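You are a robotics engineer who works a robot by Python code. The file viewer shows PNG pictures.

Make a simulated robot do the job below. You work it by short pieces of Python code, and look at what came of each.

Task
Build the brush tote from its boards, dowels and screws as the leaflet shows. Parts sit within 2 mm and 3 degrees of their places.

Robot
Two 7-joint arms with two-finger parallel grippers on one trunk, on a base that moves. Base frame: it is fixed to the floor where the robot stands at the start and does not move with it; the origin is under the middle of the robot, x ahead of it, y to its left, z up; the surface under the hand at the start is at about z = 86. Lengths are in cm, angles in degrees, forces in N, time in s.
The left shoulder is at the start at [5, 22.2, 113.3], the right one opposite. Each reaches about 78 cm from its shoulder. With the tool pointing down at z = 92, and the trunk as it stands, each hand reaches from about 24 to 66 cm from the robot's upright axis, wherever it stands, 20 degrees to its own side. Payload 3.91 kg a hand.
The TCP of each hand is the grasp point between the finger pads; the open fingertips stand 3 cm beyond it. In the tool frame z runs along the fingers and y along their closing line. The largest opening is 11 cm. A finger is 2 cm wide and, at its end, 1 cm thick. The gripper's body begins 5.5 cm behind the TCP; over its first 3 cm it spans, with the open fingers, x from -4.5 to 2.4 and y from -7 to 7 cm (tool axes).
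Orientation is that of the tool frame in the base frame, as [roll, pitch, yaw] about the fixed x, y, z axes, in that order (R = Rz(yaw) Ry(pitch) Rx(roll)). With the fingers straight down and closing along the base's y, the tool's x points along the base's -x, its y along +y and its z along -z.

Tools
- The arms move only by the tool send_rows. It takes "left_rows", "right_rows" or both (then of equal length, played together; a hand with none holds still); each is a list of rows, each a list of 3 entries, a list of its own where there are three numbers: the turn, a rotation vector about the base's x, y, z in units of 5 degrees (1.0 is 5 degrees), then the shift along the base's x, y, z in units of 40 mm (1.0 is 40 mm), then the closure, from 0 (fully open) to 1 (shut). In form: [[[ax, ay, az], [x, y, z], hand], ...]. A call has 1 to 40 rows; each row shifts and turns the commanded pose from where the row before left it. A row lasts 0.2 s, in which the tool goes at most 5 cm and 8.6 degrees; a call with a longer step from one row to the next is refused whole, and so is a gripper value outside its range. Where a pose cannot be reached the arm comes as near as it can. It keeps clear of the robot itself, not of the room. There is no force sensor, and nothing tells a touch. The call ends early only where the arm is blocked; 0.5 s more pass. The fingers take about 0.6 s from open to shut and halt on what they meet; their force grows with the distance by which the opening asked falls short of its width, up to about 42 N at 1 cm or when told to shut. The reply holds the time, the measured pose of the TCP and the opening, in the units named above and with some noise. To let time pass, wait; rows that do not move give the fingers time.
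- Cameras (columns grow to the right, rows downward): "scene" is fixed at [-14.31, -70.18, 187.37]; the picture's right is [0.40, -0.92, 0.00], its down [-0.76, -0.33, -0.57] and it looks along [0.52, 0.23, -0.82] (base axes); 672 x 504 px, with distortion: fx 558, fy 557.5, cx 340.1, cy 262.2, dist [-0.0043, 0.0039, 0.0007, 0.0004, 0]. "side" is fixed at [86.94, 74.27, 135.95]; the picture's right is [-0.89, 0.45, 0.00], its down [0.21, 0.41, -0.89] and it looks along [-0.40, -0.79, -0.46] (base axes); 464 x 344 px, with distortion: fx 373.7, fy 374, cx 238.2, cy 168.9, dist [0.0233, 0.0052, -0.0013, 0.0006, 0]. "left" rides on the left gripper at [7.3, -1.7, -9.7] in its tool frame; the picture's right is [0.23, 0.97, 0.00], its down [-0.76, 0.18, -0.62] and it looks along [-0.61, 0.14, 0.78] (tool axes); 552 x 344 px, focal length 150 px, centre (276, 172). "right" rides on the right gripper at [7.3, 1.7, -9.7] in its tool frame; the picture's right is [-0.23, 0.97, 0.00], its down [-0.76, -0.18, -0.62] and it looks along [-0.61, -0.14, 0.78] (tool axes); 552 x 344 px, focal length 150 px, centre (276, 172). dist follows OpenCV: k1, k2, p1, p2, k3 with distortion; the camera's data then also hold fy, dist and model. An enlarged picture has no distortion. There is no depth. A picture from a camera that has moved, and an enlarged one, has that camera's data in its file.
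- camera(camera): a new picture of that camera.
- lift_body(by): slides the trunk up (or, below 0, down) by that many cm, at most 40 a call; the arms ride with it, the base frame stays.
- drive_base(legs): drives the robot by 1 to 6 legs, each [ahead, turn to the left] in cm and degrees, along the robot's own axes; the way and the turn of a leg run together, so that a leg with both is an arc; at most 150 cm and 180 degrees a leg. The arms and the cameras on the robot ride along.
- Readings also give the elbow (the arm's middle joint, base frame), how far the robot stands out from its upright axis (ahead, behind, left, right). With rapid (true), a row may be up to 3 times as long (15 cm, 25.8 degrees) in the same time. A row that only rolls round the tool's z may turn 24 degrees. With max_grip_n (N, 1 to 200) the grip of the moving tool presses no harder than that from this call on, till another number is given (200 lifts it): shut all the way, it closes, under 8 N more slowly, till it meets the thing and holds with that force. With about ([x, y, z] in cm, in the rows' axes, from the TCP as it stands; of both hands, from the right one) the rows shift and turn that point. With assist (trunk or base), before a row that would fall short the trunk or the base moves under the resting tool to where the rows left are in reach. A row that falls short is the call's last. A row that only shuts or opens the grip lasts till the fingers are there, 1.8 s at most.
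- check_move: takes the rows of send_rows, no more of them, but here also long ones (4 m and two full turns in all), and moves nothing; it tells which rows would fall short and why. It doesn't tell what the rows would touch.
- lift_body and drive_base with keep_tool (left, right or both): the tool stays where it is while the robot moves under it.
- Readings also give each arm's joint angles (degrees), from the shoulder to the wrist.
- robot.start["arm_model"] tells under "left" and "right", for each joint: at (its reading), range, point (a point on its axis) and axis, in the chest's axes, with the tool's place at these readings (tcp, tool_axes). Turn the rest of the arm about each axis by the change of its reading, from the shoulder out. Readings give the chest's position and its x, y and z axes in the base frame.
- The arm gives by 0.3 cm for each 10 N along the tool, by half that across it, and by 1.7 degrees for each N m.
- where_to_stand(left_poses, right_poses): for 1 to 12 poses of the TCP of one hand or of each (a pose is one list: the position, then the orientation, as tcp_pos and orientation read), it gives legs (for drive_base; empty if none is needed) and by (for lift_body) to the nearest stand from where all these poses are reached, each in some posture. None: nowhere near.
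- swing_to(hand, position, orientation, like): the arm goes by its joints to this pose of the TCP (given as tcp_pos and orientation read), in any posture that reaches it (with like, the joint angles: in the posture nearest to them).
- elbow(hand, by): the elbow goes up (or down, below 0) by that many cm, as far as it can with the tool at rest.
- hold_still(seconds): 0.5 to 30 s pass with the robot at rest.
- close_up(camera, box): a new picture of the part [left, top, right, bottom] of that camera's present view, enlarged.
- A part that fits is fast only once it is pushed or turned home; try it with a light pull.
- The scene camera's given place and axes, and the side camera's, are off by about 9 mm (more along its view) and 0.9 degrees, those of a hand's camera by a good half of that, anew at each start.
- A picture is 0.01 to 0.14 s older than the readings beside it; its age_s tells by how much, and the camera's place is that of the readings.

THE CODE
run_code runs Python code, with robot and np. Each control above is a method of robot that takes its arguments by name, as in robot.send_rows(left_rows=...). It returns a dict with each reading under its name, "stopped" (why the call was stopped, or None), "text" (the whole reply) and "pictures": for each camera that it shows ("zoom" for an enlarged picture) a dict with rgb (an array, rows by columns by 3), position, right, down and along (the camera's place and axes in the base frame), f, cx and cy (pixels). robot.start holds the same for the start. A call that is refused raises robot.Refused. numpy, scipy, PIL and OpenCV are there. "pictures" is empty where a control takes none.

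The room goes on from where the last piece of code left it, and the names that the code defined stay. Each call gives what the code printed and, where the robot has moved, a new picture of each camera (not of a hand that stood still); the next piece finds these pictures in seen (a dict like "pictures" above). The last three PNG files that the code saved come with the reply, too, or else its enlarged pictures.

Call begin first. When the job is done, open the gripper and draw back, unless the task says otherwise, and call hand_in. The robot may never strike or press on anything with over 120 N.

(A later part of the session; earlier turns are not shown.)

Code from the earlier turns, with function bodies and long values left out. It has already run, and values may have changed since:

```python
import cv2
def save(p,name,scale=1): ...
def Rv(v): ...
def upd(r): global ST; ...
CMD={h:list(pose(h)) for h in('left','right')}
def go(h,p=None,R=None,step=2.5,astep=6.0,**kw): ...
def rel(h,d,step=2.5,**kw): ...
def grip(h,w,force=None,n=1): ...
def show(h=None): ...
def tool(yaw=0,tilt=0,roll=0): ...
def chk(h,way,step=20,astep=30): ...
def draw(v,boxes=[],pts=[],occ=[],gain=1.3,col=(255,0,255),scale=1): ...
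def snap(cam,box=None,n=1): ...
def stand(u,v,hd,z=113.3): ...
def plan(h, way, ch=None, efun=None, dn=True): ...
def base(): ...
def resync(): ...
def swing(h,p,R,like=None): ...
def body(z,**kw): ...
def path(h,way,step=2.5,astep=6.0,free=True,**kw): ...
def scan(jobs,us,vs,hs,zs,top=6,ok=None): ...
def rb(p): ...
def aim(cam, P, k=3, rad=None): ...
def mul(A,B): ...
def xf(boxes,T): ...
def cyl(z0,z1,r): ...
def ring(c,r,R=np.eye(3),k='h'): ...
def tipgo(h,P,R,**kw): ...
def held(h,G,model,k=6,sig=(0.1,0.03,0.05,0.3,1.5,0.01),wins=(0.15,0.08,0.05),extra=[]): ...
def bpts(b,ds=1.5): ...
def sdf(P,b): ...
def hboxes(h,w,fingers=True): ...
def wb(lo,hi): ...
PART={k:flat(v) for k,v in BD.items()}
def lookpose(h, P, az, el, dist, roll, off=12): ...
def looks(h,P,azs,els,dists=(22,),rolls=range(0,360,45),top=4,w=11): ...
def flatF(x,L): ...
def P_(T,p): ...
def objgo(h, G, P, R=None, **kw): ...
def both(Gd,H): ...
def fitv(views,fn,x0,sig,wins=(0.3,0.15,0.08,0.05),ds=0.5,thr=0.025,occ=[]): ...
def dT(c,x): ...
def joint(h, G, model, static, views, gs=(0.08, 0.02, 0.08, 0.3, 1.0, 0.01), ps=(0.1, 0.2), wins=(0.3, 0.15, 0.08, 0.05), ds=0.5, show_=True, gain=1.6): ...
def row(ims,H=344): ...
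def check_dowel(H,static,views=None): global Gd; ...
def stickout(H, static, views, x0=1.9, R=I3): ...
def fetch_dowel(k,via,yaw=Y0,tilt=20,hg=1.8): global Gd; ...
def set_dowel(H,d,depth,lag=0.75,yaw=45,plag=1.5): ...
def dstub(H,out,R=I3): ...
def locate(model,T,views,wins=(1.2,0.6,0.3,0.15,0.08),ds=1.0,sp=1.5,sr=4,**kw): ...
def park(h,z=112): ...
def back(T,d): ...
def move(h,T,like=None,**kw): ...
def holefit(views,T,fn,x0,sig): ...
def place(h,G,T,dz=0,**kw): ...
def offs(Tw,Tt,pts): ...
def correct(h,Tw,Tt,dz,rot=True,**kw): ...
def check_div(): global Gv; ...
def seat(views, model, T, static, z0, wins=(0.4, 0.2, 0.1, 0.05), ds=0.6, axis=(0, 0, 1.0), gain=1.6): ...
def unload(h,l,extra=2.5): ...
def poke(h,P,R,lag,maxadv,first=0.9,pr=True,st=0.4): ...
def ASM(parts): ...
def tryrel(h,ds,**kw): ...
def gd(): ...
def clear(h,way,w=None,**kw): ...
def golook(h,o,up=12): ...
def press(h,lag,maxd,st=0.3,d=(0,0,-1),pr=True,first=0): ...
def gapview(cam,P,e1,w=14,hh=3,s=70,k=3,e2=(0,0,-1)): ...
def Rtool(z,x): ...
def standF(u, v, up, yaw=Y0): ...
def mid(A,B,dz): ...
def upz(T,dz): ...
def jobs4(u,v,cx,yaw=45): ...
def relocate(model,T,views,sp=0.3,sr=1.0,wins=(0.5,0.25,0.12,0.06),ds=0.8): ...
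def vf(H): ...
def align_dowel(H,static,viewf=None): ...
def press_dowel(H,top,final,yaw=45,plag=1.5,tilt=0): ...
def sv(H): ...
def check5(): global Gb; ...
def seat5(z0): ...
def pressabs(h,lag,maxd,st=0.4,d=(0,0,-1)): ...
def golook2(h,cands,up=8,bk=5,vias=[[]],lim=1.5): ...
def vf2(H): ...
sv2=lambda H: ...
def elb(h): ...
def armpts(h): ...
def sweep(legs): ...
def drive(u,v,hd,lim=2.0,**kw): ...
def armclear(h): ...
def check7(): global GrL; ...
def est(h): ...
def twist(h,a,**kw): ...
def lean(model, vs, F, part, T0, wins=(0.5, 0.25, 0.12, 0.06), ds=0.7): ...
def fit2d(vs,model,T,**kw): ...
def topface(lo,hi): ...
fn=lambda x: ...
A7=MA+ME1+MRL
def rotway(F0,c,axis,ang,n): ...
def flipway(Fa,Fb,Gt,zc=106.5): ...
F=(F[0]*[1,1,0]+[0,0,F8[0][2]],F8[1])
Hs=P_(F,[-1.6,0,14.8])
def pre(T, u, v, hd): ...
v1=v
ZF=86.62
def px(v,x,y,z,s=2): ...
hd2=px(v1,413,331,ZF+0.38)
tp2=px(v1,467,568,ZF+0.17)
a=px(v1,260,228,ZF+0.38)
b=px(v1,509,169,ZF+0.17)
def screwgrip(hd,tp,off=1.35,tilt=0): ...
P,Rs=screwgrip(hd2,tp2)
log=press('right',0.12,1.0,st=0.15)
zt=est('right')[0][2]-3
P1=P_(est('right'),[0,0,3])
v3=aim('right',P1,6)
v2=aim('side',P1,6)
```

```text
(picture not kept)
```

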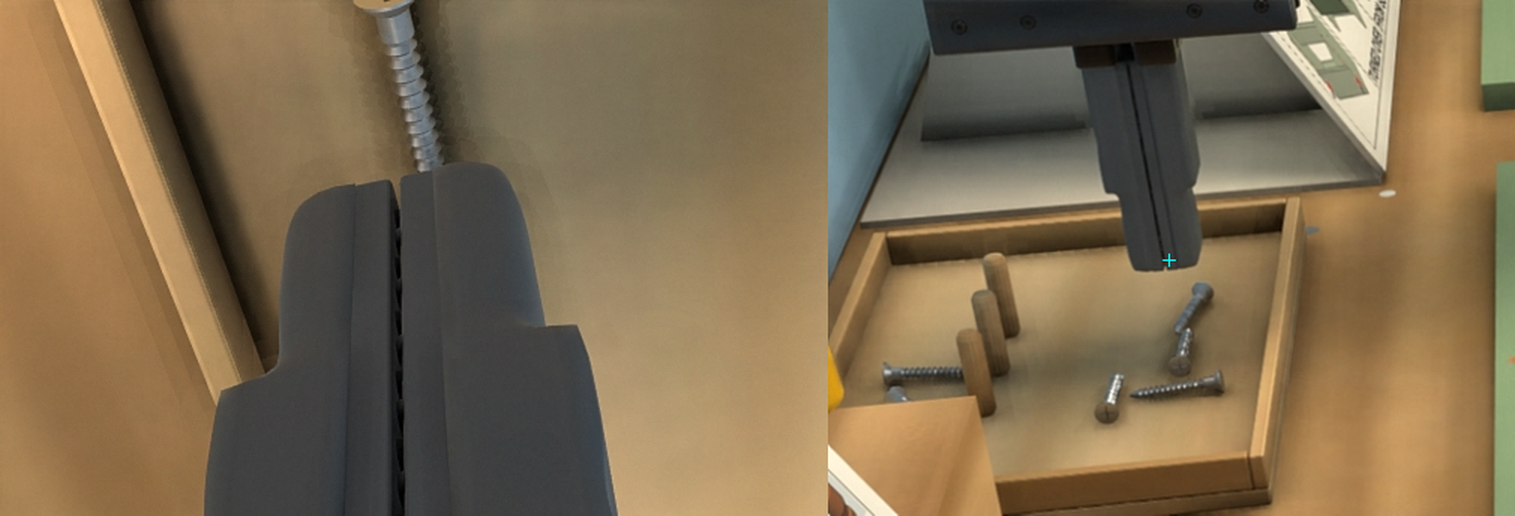

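```python
grip('right',1.2)
tipgo('right',P+[0,0,0.6],Rs,step=0.7,free=False);show('right')
log=press('right',0.3,1.2,st=0.2);show('right');zt=est('right')[0][2]-3;print('floor at',zt)
P1=P_(est('right'),[0,0,3])
v3=aim('right',P1,6);v2=aim('side',P1,6)
save(row([draw(v3,gain=1.6),draw(v2,pts=[P1],gain=1.6)]),'a.png',1.5)
```

```text
right [ 83.25 -20.14  90.29] err [0.   0.13 0.07] [-0.3  0.  -0.1] w 1.19 q [ 60  93 -85  53 -73  72 -62]
 (adv,lag) 0.26,-0.06 0.50,-0.10 0.61,-0.01 0.62,0.18 0.62,0.38
right [ 83.27 -20.23  89.67] err [0.02 0.04 0.45] [ 0.1 -0.2 -0.2] w 1.19 q [ 59  93 -86  52 -72  70 -63]
floor at 86.67
at 1048 s; pictures: scene, right, side, t.png, a.png
```

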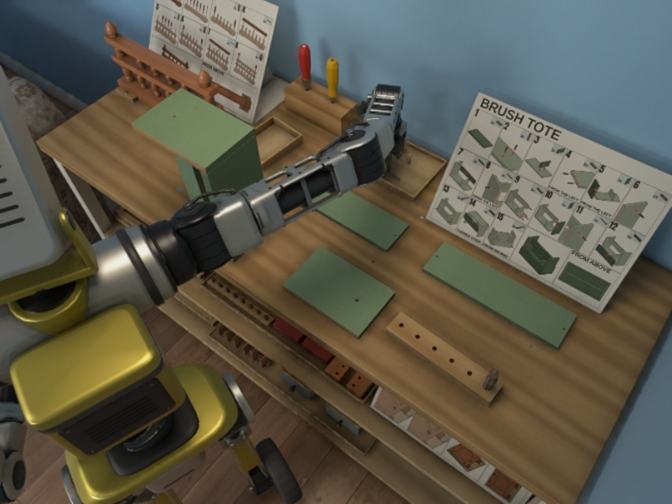

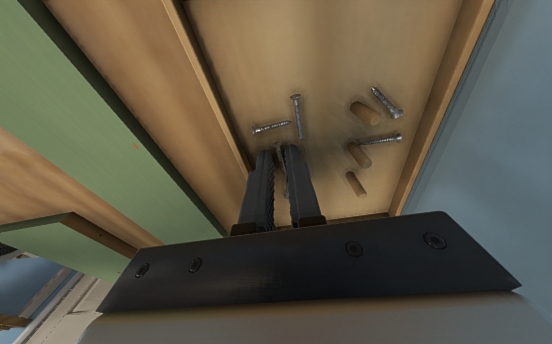

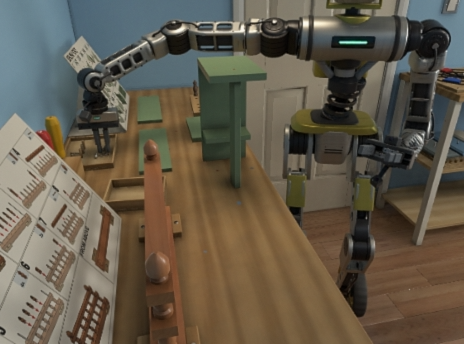

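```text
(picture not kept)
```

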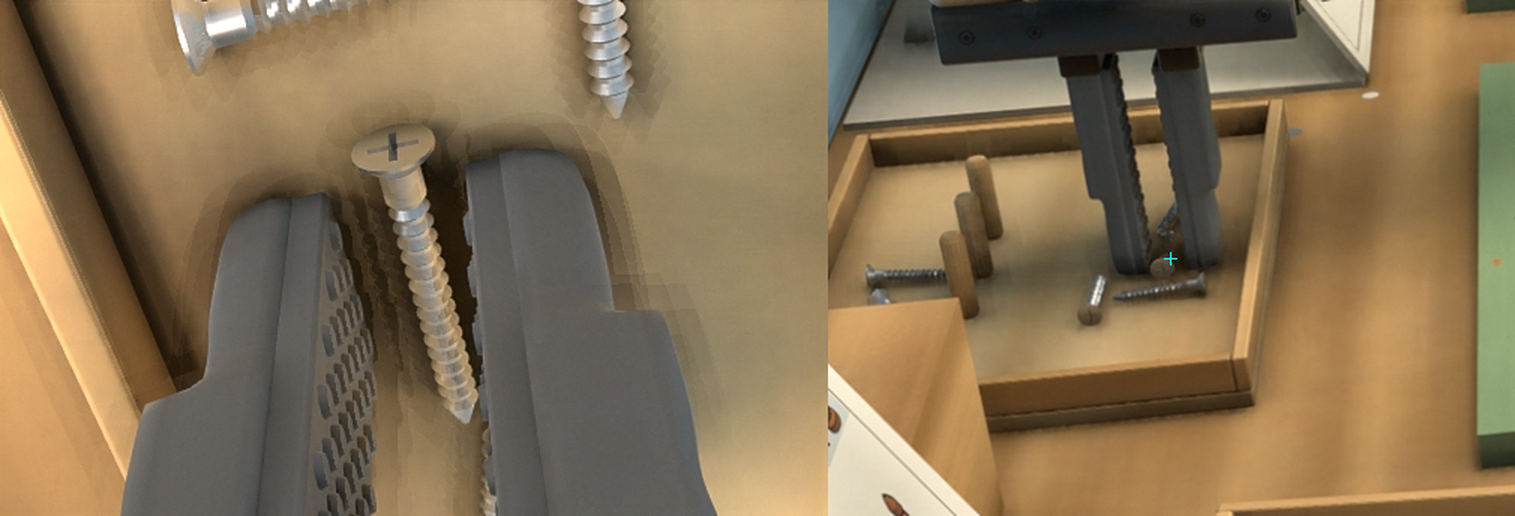

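```python
rel('right',[0,-0.03,0.42],step=0.3,free=False);show('right')
print(grip('right',0,force=20,n=2));show('right')
rel('right',[0,0,3],step=1,free=False);show('right')
P1=P_(est('right'),[0,0,3])
v3=aim('right',P1,6);v2=aim('side',P1,6)
save(row([draw(v3,gain=1.6),draw(v2,pts=[P1],gain=1.6)]),'a.png',1.5)
```

```text
right [ 83.27 -20.22  89.67] err [0.02 0.08 0.03] [-0.  -0.1 -0.2] w 1.19 q [ 59  93 -86  52 -72  70 -62]
0.28
right [ 83.25 -20.24  89.71] err [0.01 0.06 0.07] [-0.  -0.1 -0.2] w 0.28 q [ 59  93 -86  52 -72  70 -62]
right [ 83.4  -20.29  92.66] err [0.15 0.01 0.02] [ 0.1 -0.1 -0.2] w 0.28 q [ 61  95 -81  54 -76  75 -61]
at 1051 s; pictures: scene, right, side, t.png, a.png
```

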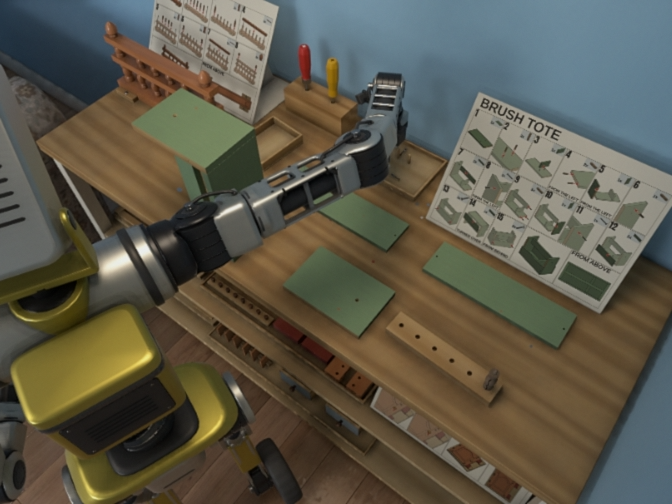

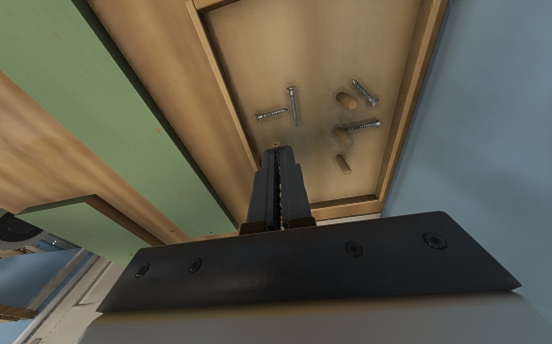

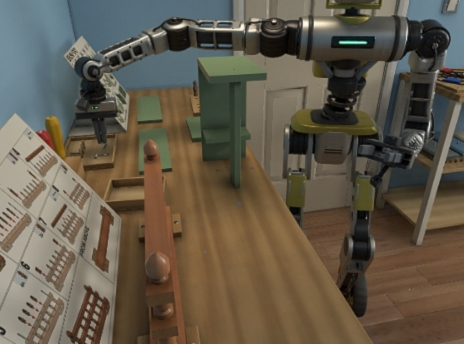

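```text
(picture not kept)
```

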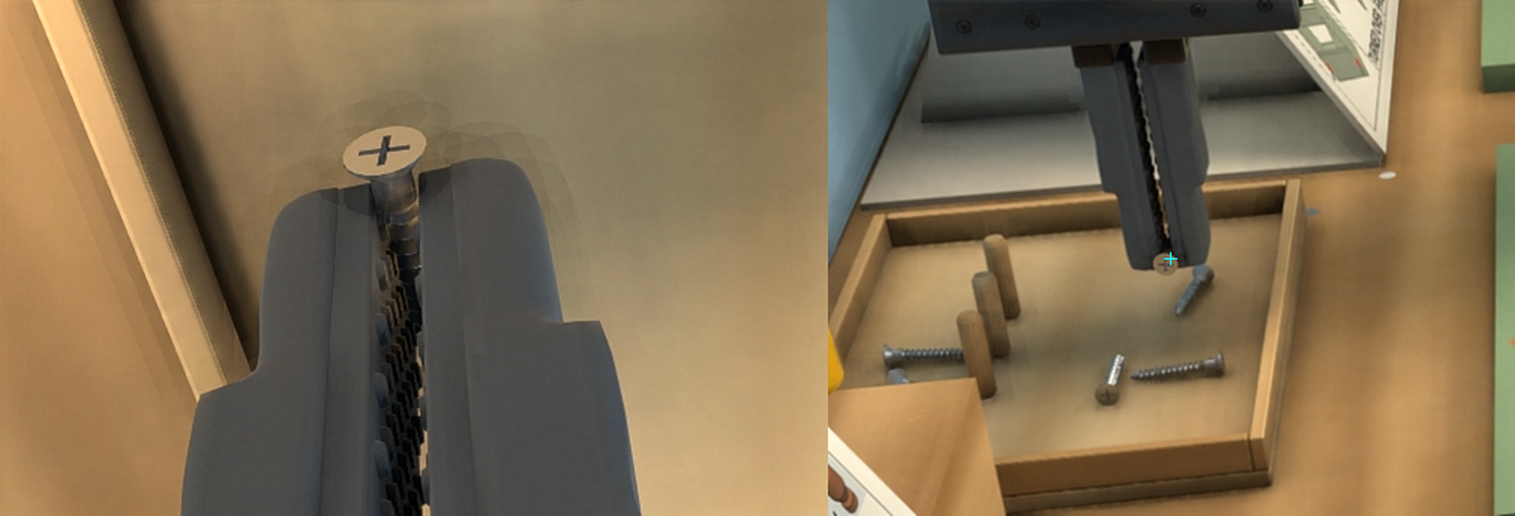

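```python
def mkG(hd,tp):
    z=np.array(hd,float)-tp;z/=np.linalg.norm(z);y=np.array([0,1.,0]);y=y-z*(y@z);y/=np.linalg.norm(y);return np.array(tp,float),np.c_[np.cross(y,z),y,z]
Gs=mkG([1.38,0,2.67],np.array([-2.11,0,2.86]))
go('right',[72,-26,106],Rs);body(121.7)
def inspose(H,G,yaw,dz):
    R0_=tool(yaw,90,180);z=R0_@G[1][:,2];ax=np.cross(z,[0,0,1]);R=Rv(np.degrees(np.arcsin(np.linalg.norm(ax)))*ax/max(np.linalg.norm(ax),1e-9))@R0_
    return H+[0,0,dz]-R@G[0],R
for yw in(0,10):
    print('yaw',yw);o=scan([('right',[inspose(Hs,Gs,yw,5),inspose(Hs,Gs,yw,-1)])],[-15,-8,0,7.3],[-28,-18,-8,2,12],[0,20,40,60],[121.7],top=8)
```

```text
chest [  7.065 -18.192 121.75 ] [47.0, 29.3, 32.1, 69.6]
yaw 0
37.1 (-15, 12, 0, 121.7) [(37.1, [92, 26, -89, 101, 6, -75, -93])]
30.3 (-15, 2, 0, 121.7) [(30.3, [92, 7, -89, 87, 6, -80, -92])]
27.5 (-15, 2, 20, 121.7) [(27.5, [54, 18, -41, 108, -23, -87, -130])]
27.0 (-8, 12, 0, 121.7) [(27.0, [61, 19, -55, 117, -11, -87, -123])]
26.0 (-15, -18, 60, 121.7) [(26.0, [40, 17, -8, 110, 130, 89, 34])]
25.5 (-15, -8, 20, 121.7) [(25.5, [113, 11, -116, 89, 27, -88, -71])]
25.3 (-8, 2, 0, 121.7) [(25.3, [111, 7, -106, 103, 21, -89, -73])]
24.9 (-15, -28, 40, 121.7) [(24.9, [103, 3, -111, 57, 26, -90, -81])]
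yaw 10
40.1 (-15, 12, 0, 121.7) [(40.1, [72, 28, -63, 104, 3, -63, -115])]
31.6 (-15, -8, 20, 121.7) [(31.6, [97, 23, -95, 97, 9, -83, -88])]
31.1 (-15, 2, 0, 121.7) [(31.1, [88, 14, -83, 92, 4, -69, -98])]
31.0 (-15, 2, 20, 121.7) [(31.0, [51, 24, -37, 113, -13, -79, -133])]
30.4 (-8, 2, 0, 121.7) [(30.4, [87, 16, -83, 108, 4, -82, -97])]
29.8 (-15, -28, 40, 121.7) [(29.8, [103, 12, -106, 70, 19, -85, -82])]
28.5 (-15, -28, 60, 121.7) [(28.5, [51, 21, -22, 96, -39, -86, -134])]
27.1 (-15, -8, 40, 121.7) [(27.1, [42, 22, -21, 117, -26, -85, -142])]
at 1054 s; pictures: scene, right, left, side
```

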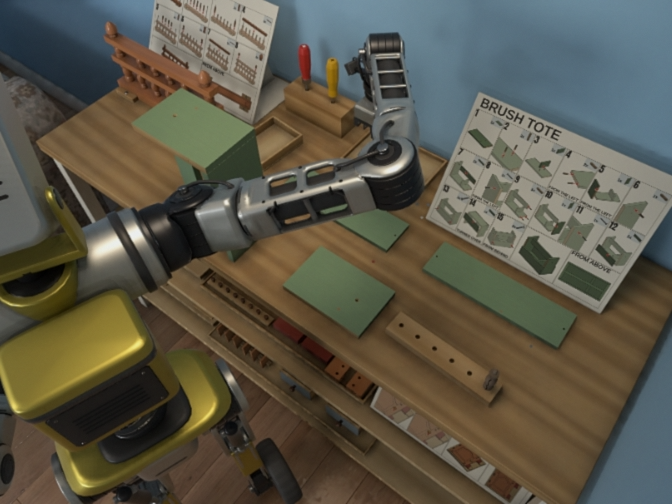

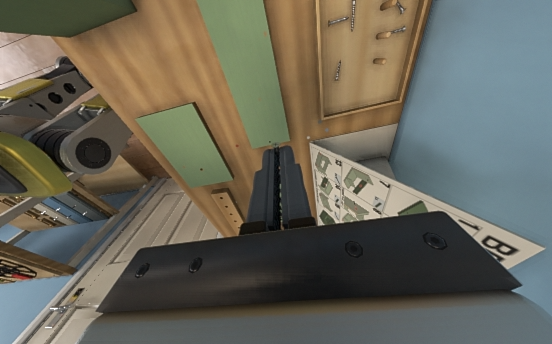

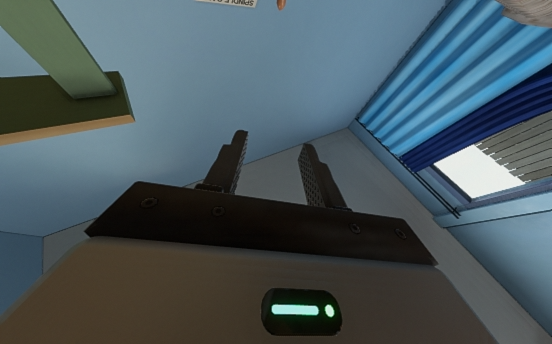

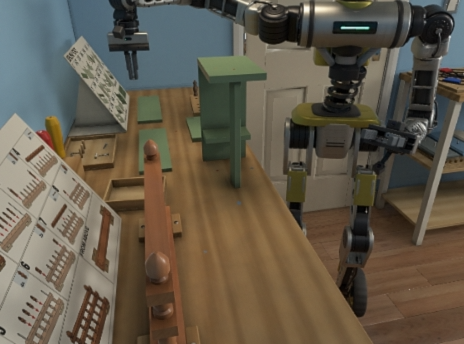

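```python
go('right',[55,-32,112],tool(70,0,180));show('right')
go('left',rb([36,16,106]),Rv([0,0,base()[2]-20])@tool(0,70,0));show('left')
drive(-8,2,0);show('right');show('left');print(elb('right'))
Ti=inspose(Hs,Gs,8,5);T0_=(np.array([24,-24,122.]),Ti[1]);print(plan('right',[T0_,(Ti[0]+[-8,-4,1],Ti[1]),Ti,inspose(Hs,Gs,8,-1)]))
c=looks('left',Hs+[0,0,1],[90,105,120],[10,20],dists=(16,20,24),top=6,w=5)
```

```text
Traceback (most recent call last):
  File "code139", line 1, in <module>
    go('right',[55,-32,112],tool(70,0,180));show('right')
    ~~^^^^^^^^^^^^^^^^^^^^^^^^^^^^^^^^^^^^^
  File "code8", line 68, in go
    def go(h,p=None,R=None,step=2.5,astep=6.0,**kw): return path(h,[(p,R)],step,astep,**kw)
                                                            ~~~~^^^^^^^^^^^^^^^^^^^^^^^^^^^
  File "code26", line 81, in path
    r=_path(h,way,step,astep,**kw)
  File "code22", line 6, in path
    if 'every row' not in t: raise RuntimeError(t)
                             ^^^^^^^^^^^^^^^^^^^^^
RuntimeError: right hand would fall short: row 2 (row 2: joint 2, 6 at its end (1 is at the shoulder); short by 2.4 cm and 2.0 degrees; another posture of the arm reaches the last pose; with assist the robot looks for a place from which the rows are in reach)
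at 1054 s; pictures: scene, side
```

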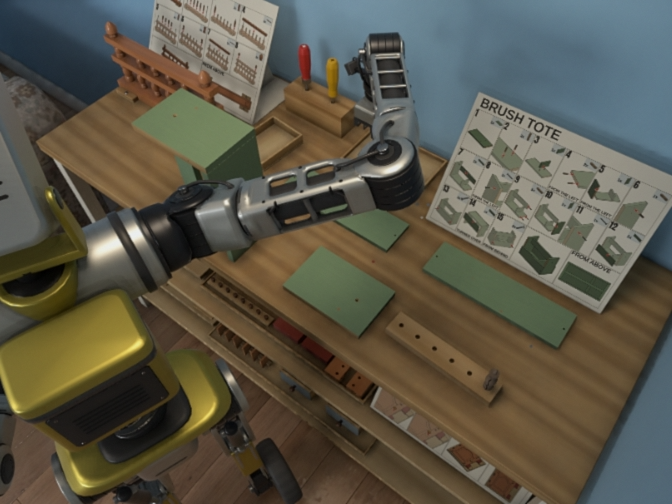

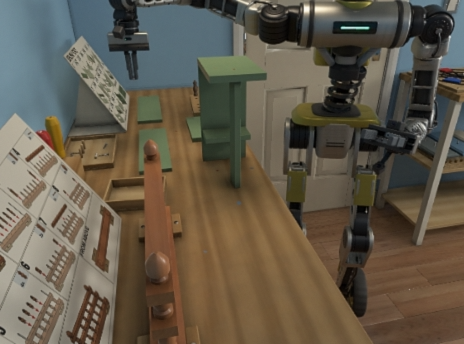

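```python
vs=snap('side');print(vs.on(413,243,0),vs.on(368,222,0))
print(sweep([[0,-25],[-21,0]]),sweep([[0,-25],[-21,0],[0,45],[35,0]]),sweep([[-30,0]]),sweep([[0,57],[25,0]]))
```

```text
[-67.323 -48.07    0.   ] [-53.691 -71.992   0.   ]
(np.float64(4.852111564645478), 'leafc') (np.float64(-0.5097624454004352), 'base') (np.float64(5.588754532444885), 'leafc') (np.float64(2.077854798425932), 'base')
at 1054 s; pictures: none, as the robot has not moved
```

```python
def legs(L,lim=2):
    s=sweep(L);print(s);assert s[0]>lim
    r=upd(robot.drive_base(legs=[[float(a),float(b)] for a,b in L]));resync();print('base',np.round(base(),1))
legs([[0,-20],[-26,0]])
go('right',rb([30,-45,116]),Rv([0,0,base()[2]])@tool(0,0,180));show('right');print(elb('right'))
Ti=inspose(Hs,Gs,8,5);T0_=(np.array([29,-16,122.]),Ti[1]);pl=plan('right',[T0_,(Ti[0]+[-8,-4,1],Ti[1]),Ti,inspose(Hs,Gs,8,-1)],stand(-9,2,0,121.7));print(pl)
Tq=pre(T0_,-9,2,0);print(Tq[0],CMD['right'][0],CMD['left'][0])
```

```text
(np.float64(4.893233829592526), 'leafc')
base [ -9.4 -38.2  50.4]
right [ 44.18 -43.89 116.15] err [-0.1  -0.05  0.09] [0.  0.1 0.2] w 0.28 q [ 41 100 -20 111 -75 107  18]
[ 32.374 -68.732 126.2  ]
(-99, None, None)
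[ 28.604 -20.485 122.   ] [ 44.28  -43.841 116.06 ] [ 15.058  -3.514 102.26 ]
at 1060 s; pictures: scene, right, left, side
```

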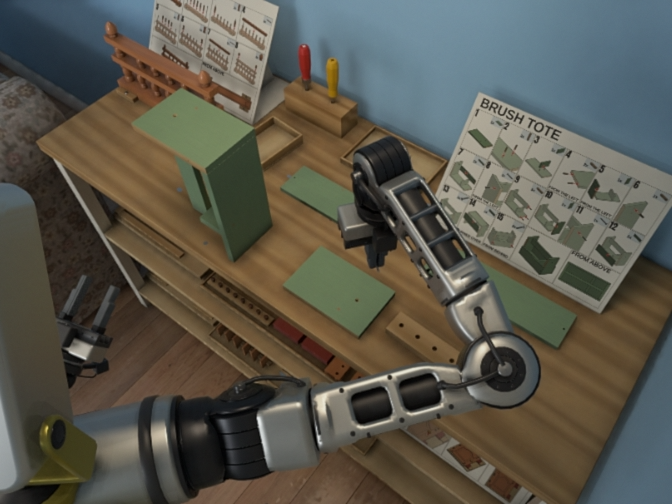

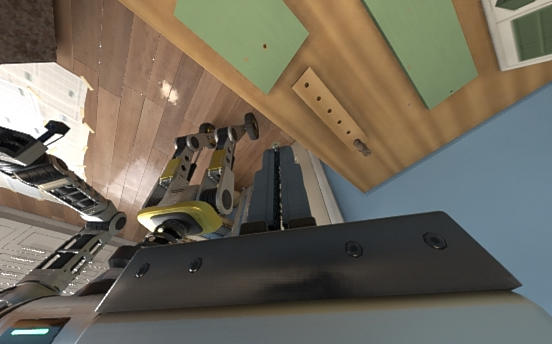

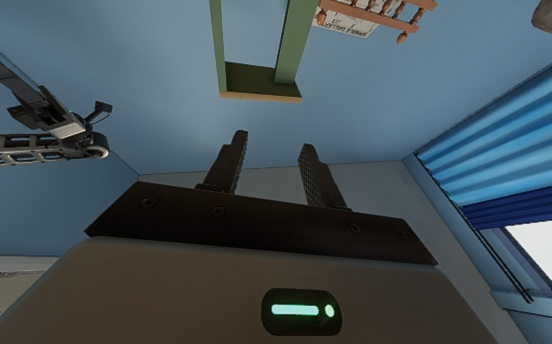

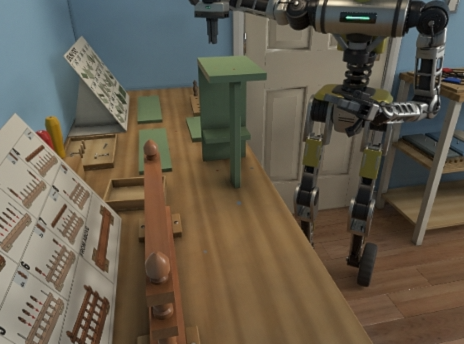

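```python
T0_=(np.array([41,-20,127.]),Ti[1]);pl=plan('right',[T0_,(Ti[0]+[0,0,3],Ti[1]),Ti,inspose(Hs,Gs,8,-1)],stand(-10,2,0,121.7));print(pl)
go('left',rb([38,20,104]),Rv([0,0,base()[2]])@tool(0,70,0));show('left')
legs([[0,-28]])
Tq=pre(T0_,-10,2,0);print(Tq[0],CMD['right'][0],CMD['left'][0])
swing('right',*Tq,like=pl[1]);show('right')
```

```text
(13.3, array([  41.,   30.,  -10.,  131.,   20.,  -76., -155.]), array([ 13., -35., 103.]))
Traceback (most recent call last):
  File "code142", line 2, in <module>
    go('left',rb([38,20,104]),Rv([0,0,base()[2]])@tool(0,70,0));show('left')
    ~~^^^^^^^^^^^^^^^^^^^^^^^^^^^^^^^^^^^^^^^^^^^^^^^^^^^^^^^^^
  File "code8", line 68, in go
    def go(h,p=None,R=None,step=2.5,astep=6.0,**kw): return path(h,[(p,R)],step,astep,**kw)
                                                            ~~~~^^^^^^^^^^^^^^^^^^^^^^^^^^^
  File "code26", line 81, in path
    r=_path(h,way,step,astep,**kw)
  File "code22", line 6, in path
    if 'every row' not in t: raise RuntimeError(t)
                             ^^^^^^^^^^^^^^^^^^^^^
RuntimeError: left hand would fall short: row 3 (row 3: joint 4 at its end (1 is at the shoulder); short by 4.7 cm and 15.0 degrees; the last pose is in reach with the trunk moved by -30.0 cm; with assist the robot looks for a place from which the rows are in reach)
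at 1060 s; pictures: scene, side
```

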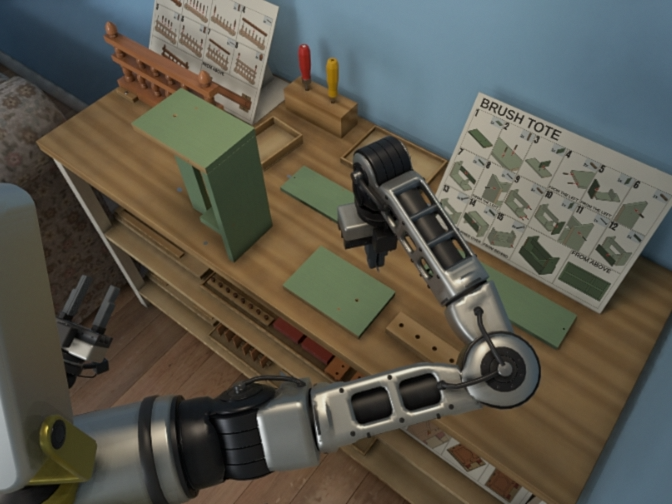

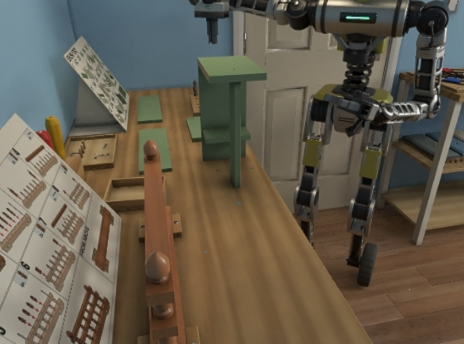

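```python
T0_=(np.array([44,-12,127.]),Ti[1]);pl=plan('right',[T0_,(Ti[0]+[0,0,3],Ti[1]),Ti,inspose(Hs,Gs,8,-1)],stand(-10,2,0,121.7));print(pl)
legs([[0,-35]])
Tq=pre(T0_,-10,2,0);print(Tq[0],CMD['right'][0],CMD['left'][0])
swing('right',*Tq,like=pl[1]);show('right')
print(sweep([[0,75],[40,0],[0,-90]]))
```

```text
(20.8, array([  51.,   23.,  -28.,  123.,    7.,  -77., -146.]), array([ 18., -31., 105.]))
(np.float64(-2.1219683452531157), 'rwall')
Traceback (most recent call last):
  File "code143", line 2, in <module>
    legs([[0,-35]])
    ~~~~^^^^^^^^^^^
  File "code141", line 2, in legs
    s=sweep(L);print(s);assert s[0]>lim
                               ^^^^^^^^
AssertionError
at 1060 s; pictures: none, as the robot has not moved
```

```python
go('right',rb([30,-42,124]));show('right')
drive(-10,2,0)
T0_=(np.array([45,-32,126.]),Rv([0,0,-10])@Ti[1]);pl=plan('right',[T0_,(np.array([44,-10,125.]),Ti[1]),(Ti[0]+[0,0,3],Ti[1]),Ti,inspose(Hs,Gs,8,-1)]);print(pl)
print(CMD['right'][0],CMD['left'][0])
```

```text
right [ 41.8  -42.08 124.02] err [-0.14 -0.1   0.01] [-0.   0.   0.2] w 0.28 q [ 16 115   8 106 -59 105  18]
base [-10.4   2.4  -1.3] ([[0.0, 40.0], [40.0, 0.0], [0.0, -91.0]], np.float64(5.4), 'base')
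(20.3, array([  40.,   52.,  -13.,  118.,   25.,  -58., -144.]), array([  8., -44., 109.]))
[ 19.168 -40.307 124.04 ] [ 32.54    4.766 102.42 ]
at 1069 s; pictures: scene, right, left, side
```

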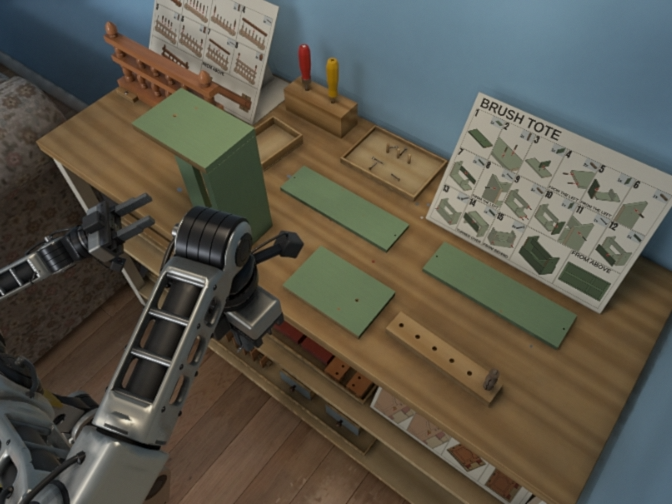

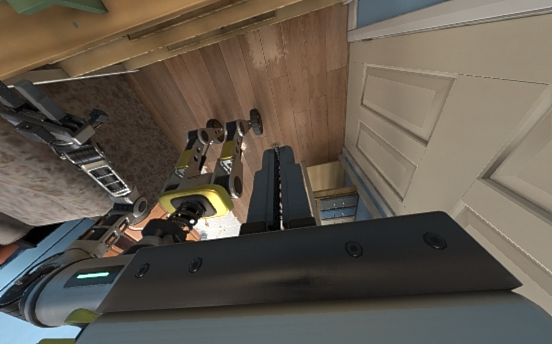

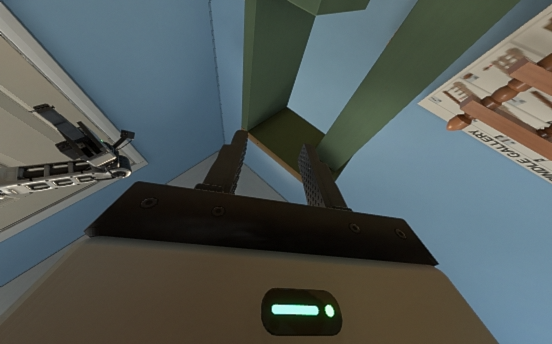

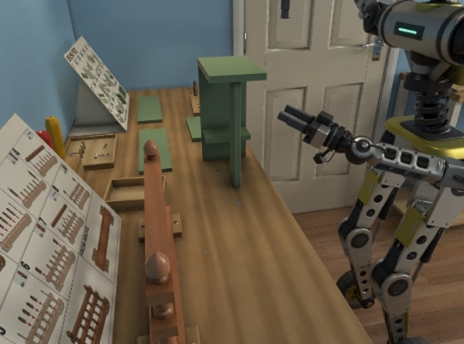

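```python
go('right',[38,-36,123]);show('right')
swing('right',*T0_,like=pl[1]);show('right')
c=looks('left',Hs+[0,0,1],[95,110,125],[8,18],dists=(18,22,26),top=6,w=5)
v3=aim('right',P_(est('right'),[0,0,3]),6);save(draw(v3,gain=1.5),'a.png')
```

```text
right [ 38.17 -35.98 122.81] err [ 0.1   0.01 -0.11] [0. 0. 0.] w 0.28 q [-37 140  35  68 -50  93  10]
right [ 45.08 -31.94 126.09] err [0.08 0.06 0.09] [ 0.  -0.   0.1] w 0.28 q [-18 140   3 118  -9 -40 -33]
((110, 8, 26, 135), 33.4, np.float64(5.5), array([ 23.,  23.,   8., 111., -88.,  68.,   4.]))
((95, 8, 26, 90), 52.8, np.float64(6.5), array([ 51.,  51., -29.,  91., -53.,  60.,  35.]))
((110, 8, 26, 45), 40.2, np.float64(6.2), array([ 48.,  40., -12., 104., -87.,  71., 111.]))
((110, 18, 26, 90), 31.3, np.float64(5.7), array([  44.,   30.,   -3.,  113., -101.,   81.,   72.]))
((110, 18, 26, 135), 32.6, np.float64(5.8), array([ 33.,  20.,   9., 111., -98.,  82.,  14.]))
((95, 18, 26, 135), 56.9, np.float64(7.2), array([ 67.,  59., -56.,  87., -33.,  57., -24.]))
at 1075 s; pictures: scene, right, side, t.png, a.png
```

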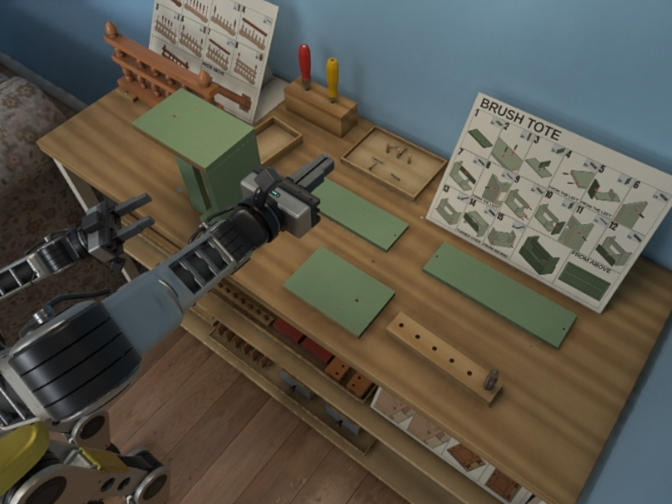

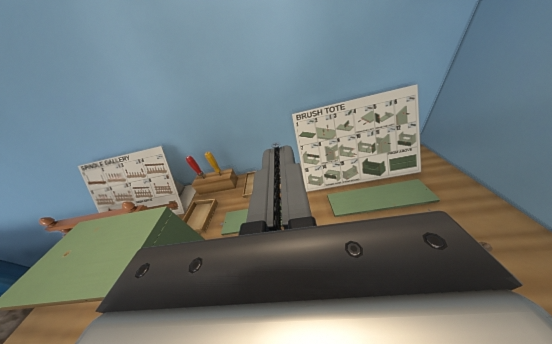

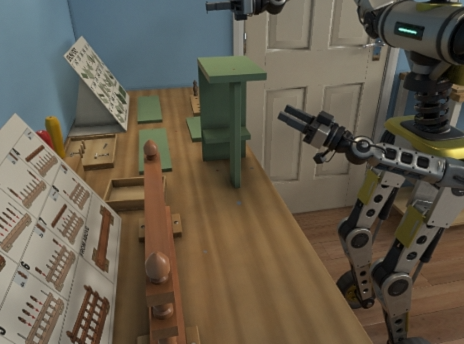

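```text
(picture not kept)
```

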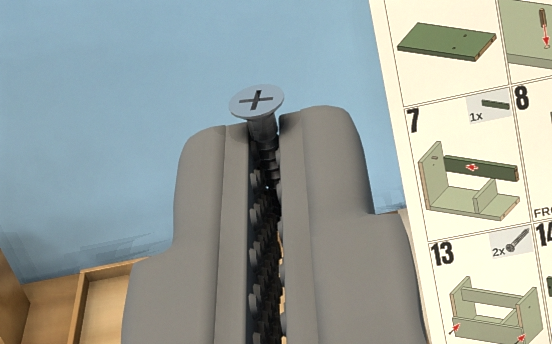

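```python
import os
if os.path.exists('t.png'): os.remove('t.png')
a=snap('right',[296,112,362,190]);b=snap('right',[355,100,421,178])
save(np.hstack([a.rgb,b.rgb]),'b.png',1.6)
way=[(np.array([44,-10,125.]),Ti[1]),(Ti[0]+[0,0,1],Ti[1])]
print(chk('right',way+[inspose(Hs,Gs,8,-1)],10,20))
T=c[1][5];print(T[0],T[1][:,2])
w=[(np.array([33,16,106.]),CMD['left'][1]),(T[0]+[-8,4,0],T[1]),T];print(chk('left',w,10,20),clear('left',[CMD['left']]+w))
```

```text
right hand would fall short: row 4, 5, 6 (row 4: joint 1, 2 at its end (1 is at the shoulder); short by 3.1 cm and 0.0 degrees; another posture of the arm reaches the last pose; with assist the robot looks for a place from which the rows are in reach)
[ 42.649  20.288 120.364] [ 0.292 -0.947 -0.136]
every row is in reach 6.4756557617469745
at 1075 s; pictures: scene, side, t.png, b.png
```

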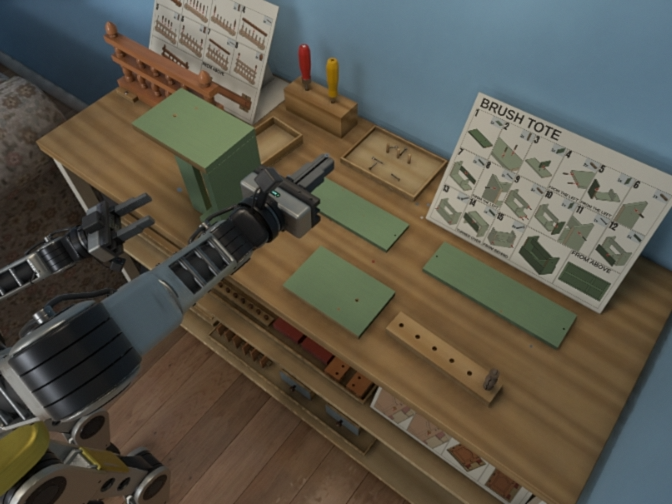

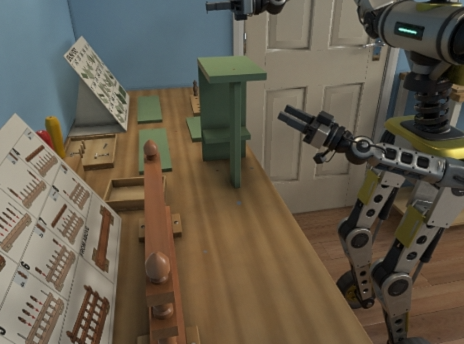

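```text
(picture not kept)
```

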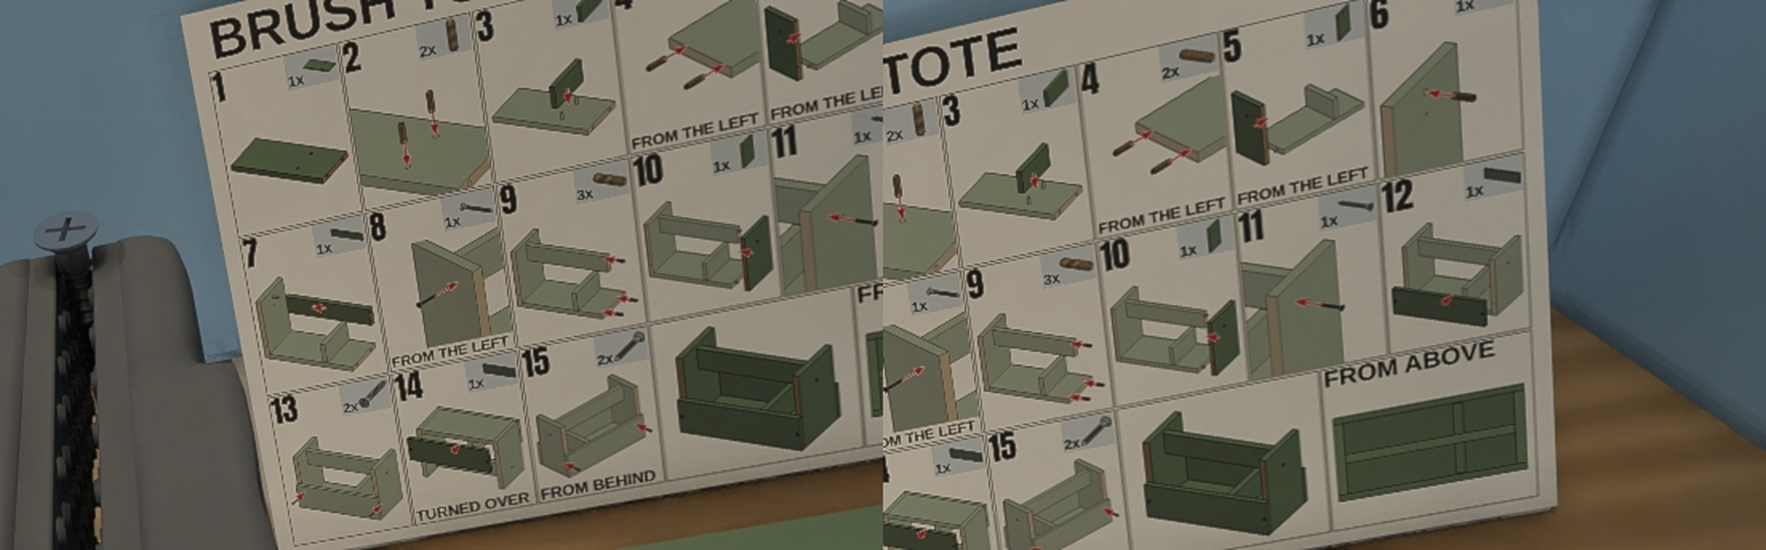

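```python
print(elb('right'))
upd(robot.elbow(hand='right',by=-25));resync();show('right');print(elb('right'))
print(chk('right',way+[inspose(Hs,Gs,8,-1)],10,20))
path('left',w);show('left')
vl=aim('left',Hs+[0,-4,-3],2);vs=aim('side',Hs+[0,-4,-12],2.5);vc=aim('scene',Hs+[0,-4,-10],3)
F=relocate(A7,F,[vl,vs,vc]);PART['base']=xf(A7,F);Hs=P_(F,[-1.6,0,14.8]);print(Hs)
save(row([draw(v,PART['base']) for v in(vl,vs,vc)]),'a.png')
```

```text
[  2.979 -39.358 142.57 ]
right [ 44.99 -31.99 125.97] err [0. 0. 0.] [0. 0. 0.] w 0.28 q [-65 105  73 117  17 -43 -99]
[  3.291 -48.344 125.09 ]
right hand would fall short: row 4, 5, 6 (row 4: joint 1, 2 at its end (1 is at the shoulder); short by 3.1 cm and 0.0 degrees; another posture of the arm reaches the last pose; with assist the robot looks for a place from which the rows are in reach)
left [ 42.51  20.2  120.22] err [-0.09 -0.05 -0.09] [0.1 0.2 0. ] w 4.98 q [ 48  47 -23  92 -59  64  38]
 fit [-0.098 -0.047  0.075 -0.195 -0.065  0.109] n 596 med 0.021 sd [0.01 0.01 0.01 0.03 0.03 0.04]
[ 48.437   5.931 115.672]
at 1083 s; pictures: scene, left, side, t.png, a.png
```

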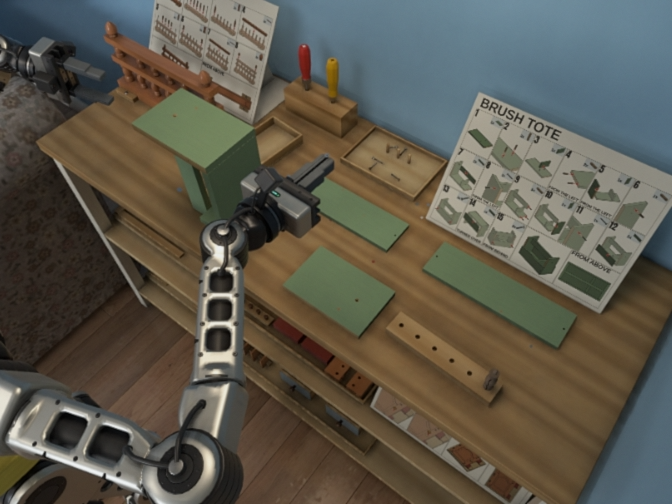

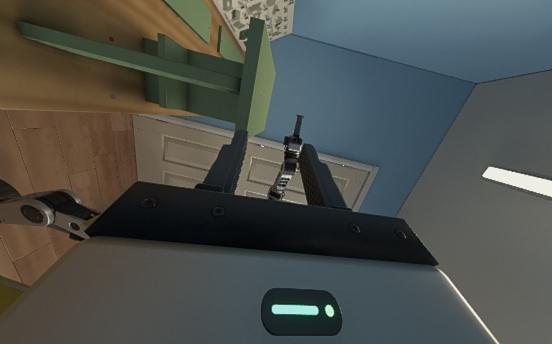

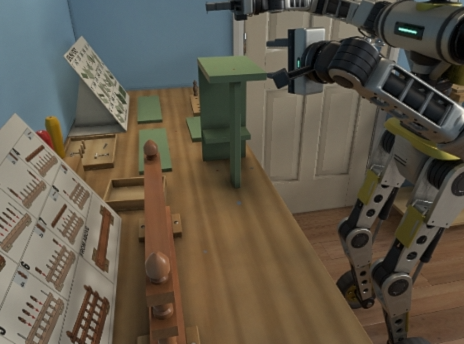

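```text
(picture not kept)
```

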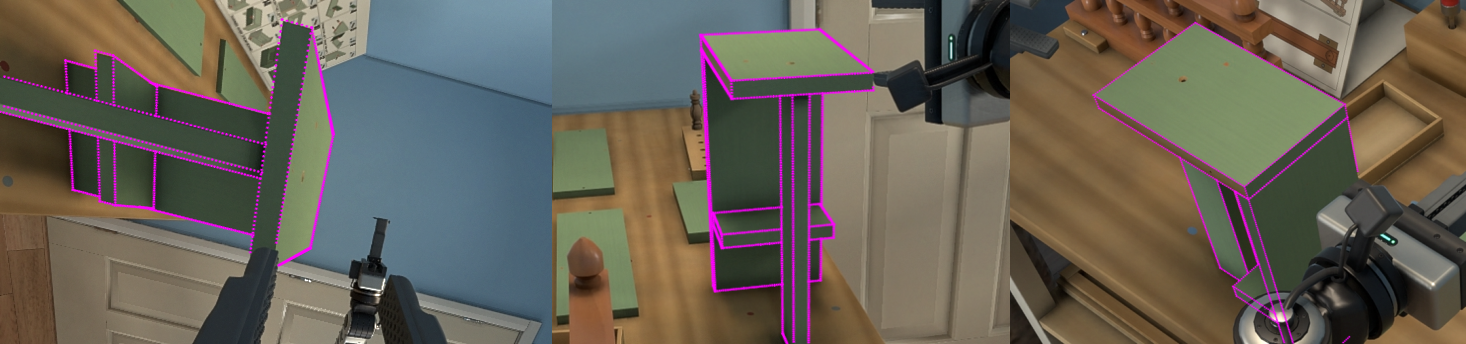

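```python
T0_=(np.array([47,-33,126.]),Rv([0,0,-10])@Ti[1])
swing('right',*T0_,like=[70,50,-55,112,10,-55,-125]);show('right');print(elb('right'))
Ti=inspose(Hs,Gs,8,5);way=[(np.array([44,-10,125.]),Ti[1]),(Ti[0]+[0,0,1],Ti[1])]
print(chk('right',way+[inspose(Hs,Gs,8,-1)],10,20))
```

```text
Traceback (most recent call last):
  File "code148", line 2, in <module>
    swing('right',*T0_,like=[70,50,-55,112,10,-55,-125]);show('right');print(elb('right'))
    ~~~~~^^^^^^^^^^^^^^^^^^^^^^^^^^^^^^^^^^^^^^^^^^^^^^^
  File "code26", line 73, in swing
    r=upd(robot.swing_to(hand=h,position=[float(x) for x in RT@np.array(p,float)],orientation=[float(x) for x in eul(RT@R)],**kw))
          ~~~~~~~~~~~~~~^^^^^^^^^^^^^^^^^^^^^^^^^^^^^^^^^^^^^^^^^^^^^^^^^^^^^^^^^^^^^^^^^^^^^^^^^^^^^^^^^^^^^^^^^^^^^^^^^^^^^^^^^
Refused: it found no way there; nothing moved
at 1083 s; pictures: scene, side
```

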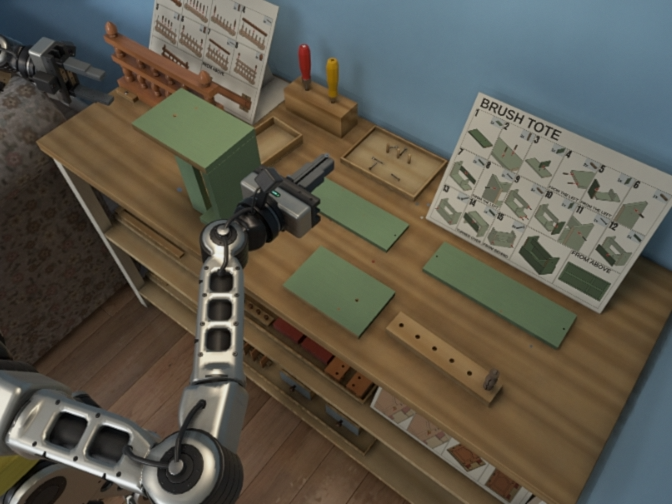

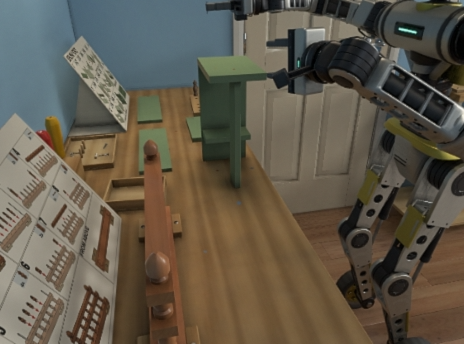

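```python
go('right',[33,-47,126],Rv([0,0,-12])@Ti[1]);show('right');print(elb('right'))
upd(robot.elbow(hand='right',by=-35));resync();show('right');print(elb('right'))
print(chk('right',[T0_]+way+[inspose(Hs,Gs,8,-1)],10,20))
```

```text
right [ 32.99 -47.22 126.22] err [-0.   -0.13  0.13] [ 0.1 -0.1 -0. ] w 0.28 q [ -52   70   74  120   59  -30 -153]
[-12.375 -48.365 115.36 ]
right [ 33.01 -47.11 126.17] err [0. 0. 0.] [0. 0. 0.] w 0.28 q [  -9   58   47  120   60  -48 -170]
[ -7.006 -46.386 107.08 ]
every row is in reach
at 1086 s; pictures: scene, right, side
```

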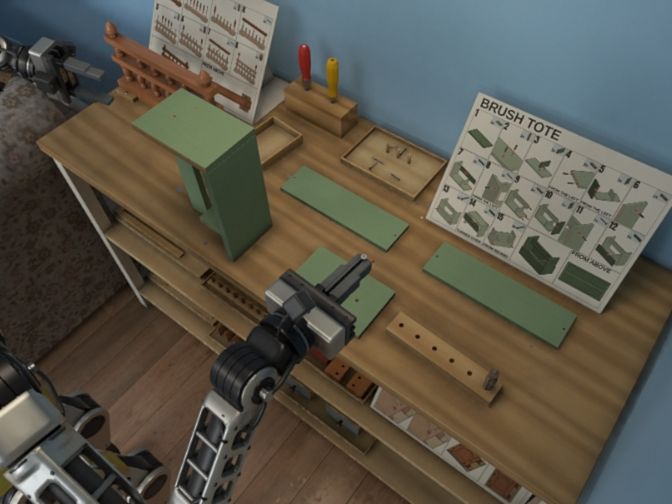

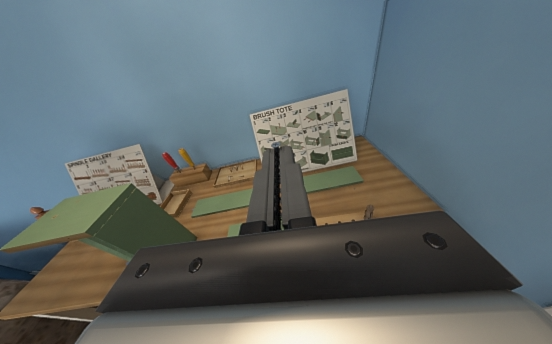

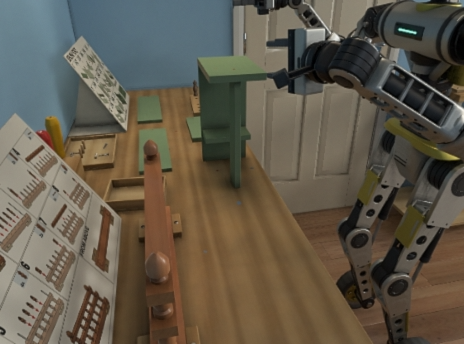

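```python
print(clear('right',[CMD['right'],T0_]+way))
path('right',[T0_]+way);go('right',*inspose(Hs,Gs,8,2.0),step=1.5);show('right')
def smodel(L): return [cyl(0.35,L-0.3,0.19),ring([0,0,L],0.385,k='e')]
def hmodel(H): return [ring(H,0.4,k='e')]
def sviews(H,cams=('left','side','right','scene')): return [aim(c,H+[0,0,2],6) for c in cams]
vv=sviews(Hs);Ts=mul(est('right'),Gs)
save(np.vstack([row([draw(v,pts=[Hs,Ts[0],P_(Ts,[0,0,3.5])],gain=1.5) for v in vv[k:k+2]])[:,:1010] for k in(0,2)]),'a.png',1.5)
```

```text
4.055584323519687
right [ 45.78   5.55 119.93] err [ 0.04  0.   -0.  ] [-0.1 -0.2  0. ] w 0.29 q [  57    5  -58  103  -17  -75 -124]
Traceback (most recent call last):
  File "code150", line 7, in <module>
    save(np.vstack([row([draw(v,pts=[Hs,Ts[0],P_(Ts,[0,0,3.5])],gain=1.5) for v in vv[k:k+2]])[:,:1010] for k in(0,2)]),'a.png',1.5)
         ~~~~~~~~~^^^^^^^^^^^^^^^^^^^^^^^^^^^^^^^^^^^^^^^^^^^^^^^^^^^^^^^^^^^^^^^^^^^^^^^^^^^^^^^^^^^^^^^^^^^^^^^^^^^^^
ValueError: all the input array dimensions except for the concatenation axis must match exactly, but along dimension 1, the array at index 0 has size 1010 and the array at index 1 has size 1008
at 1093 s; pictures: scene, right, side, t.png
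```

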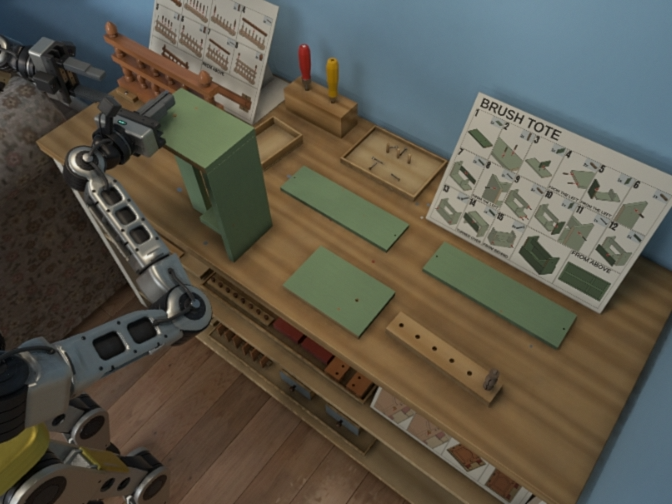

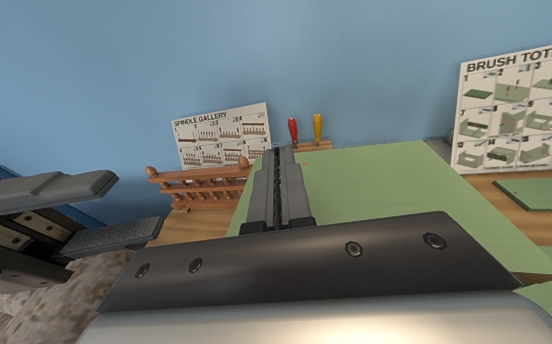

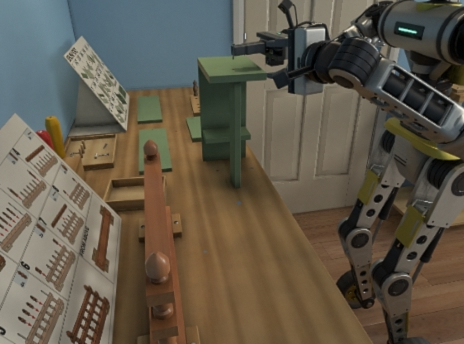

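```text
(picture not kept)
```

```python
def grid(ims,n=2,W=552,H=344):
    ims=[cv2.copyMakeBorder(i,0,0,0,max(W-i.shape[1],0),0)[:,:W] for i in [row([i],H) for i in ims]]
    while len(ims)%n: ims.append(ims[0]*0)
    return np.vstack([np.hstack(ims[k:k+n]) for k in range(0,len(ims),n)])
save(grid([draw(v,pts=[Hs,Ts[0],P_(Ts,[0,0,3.5])],gain=1.5) for v in vv]),'a.png',1.5)
a=aim('right',[91,5,98],6);b=aim('scene',[91,5,98],6);save(grid([draw(a),draw(b)]),'b.png',1.5)
```

```text
at 1093 s; pictures: a.png, t.png, b.png
```

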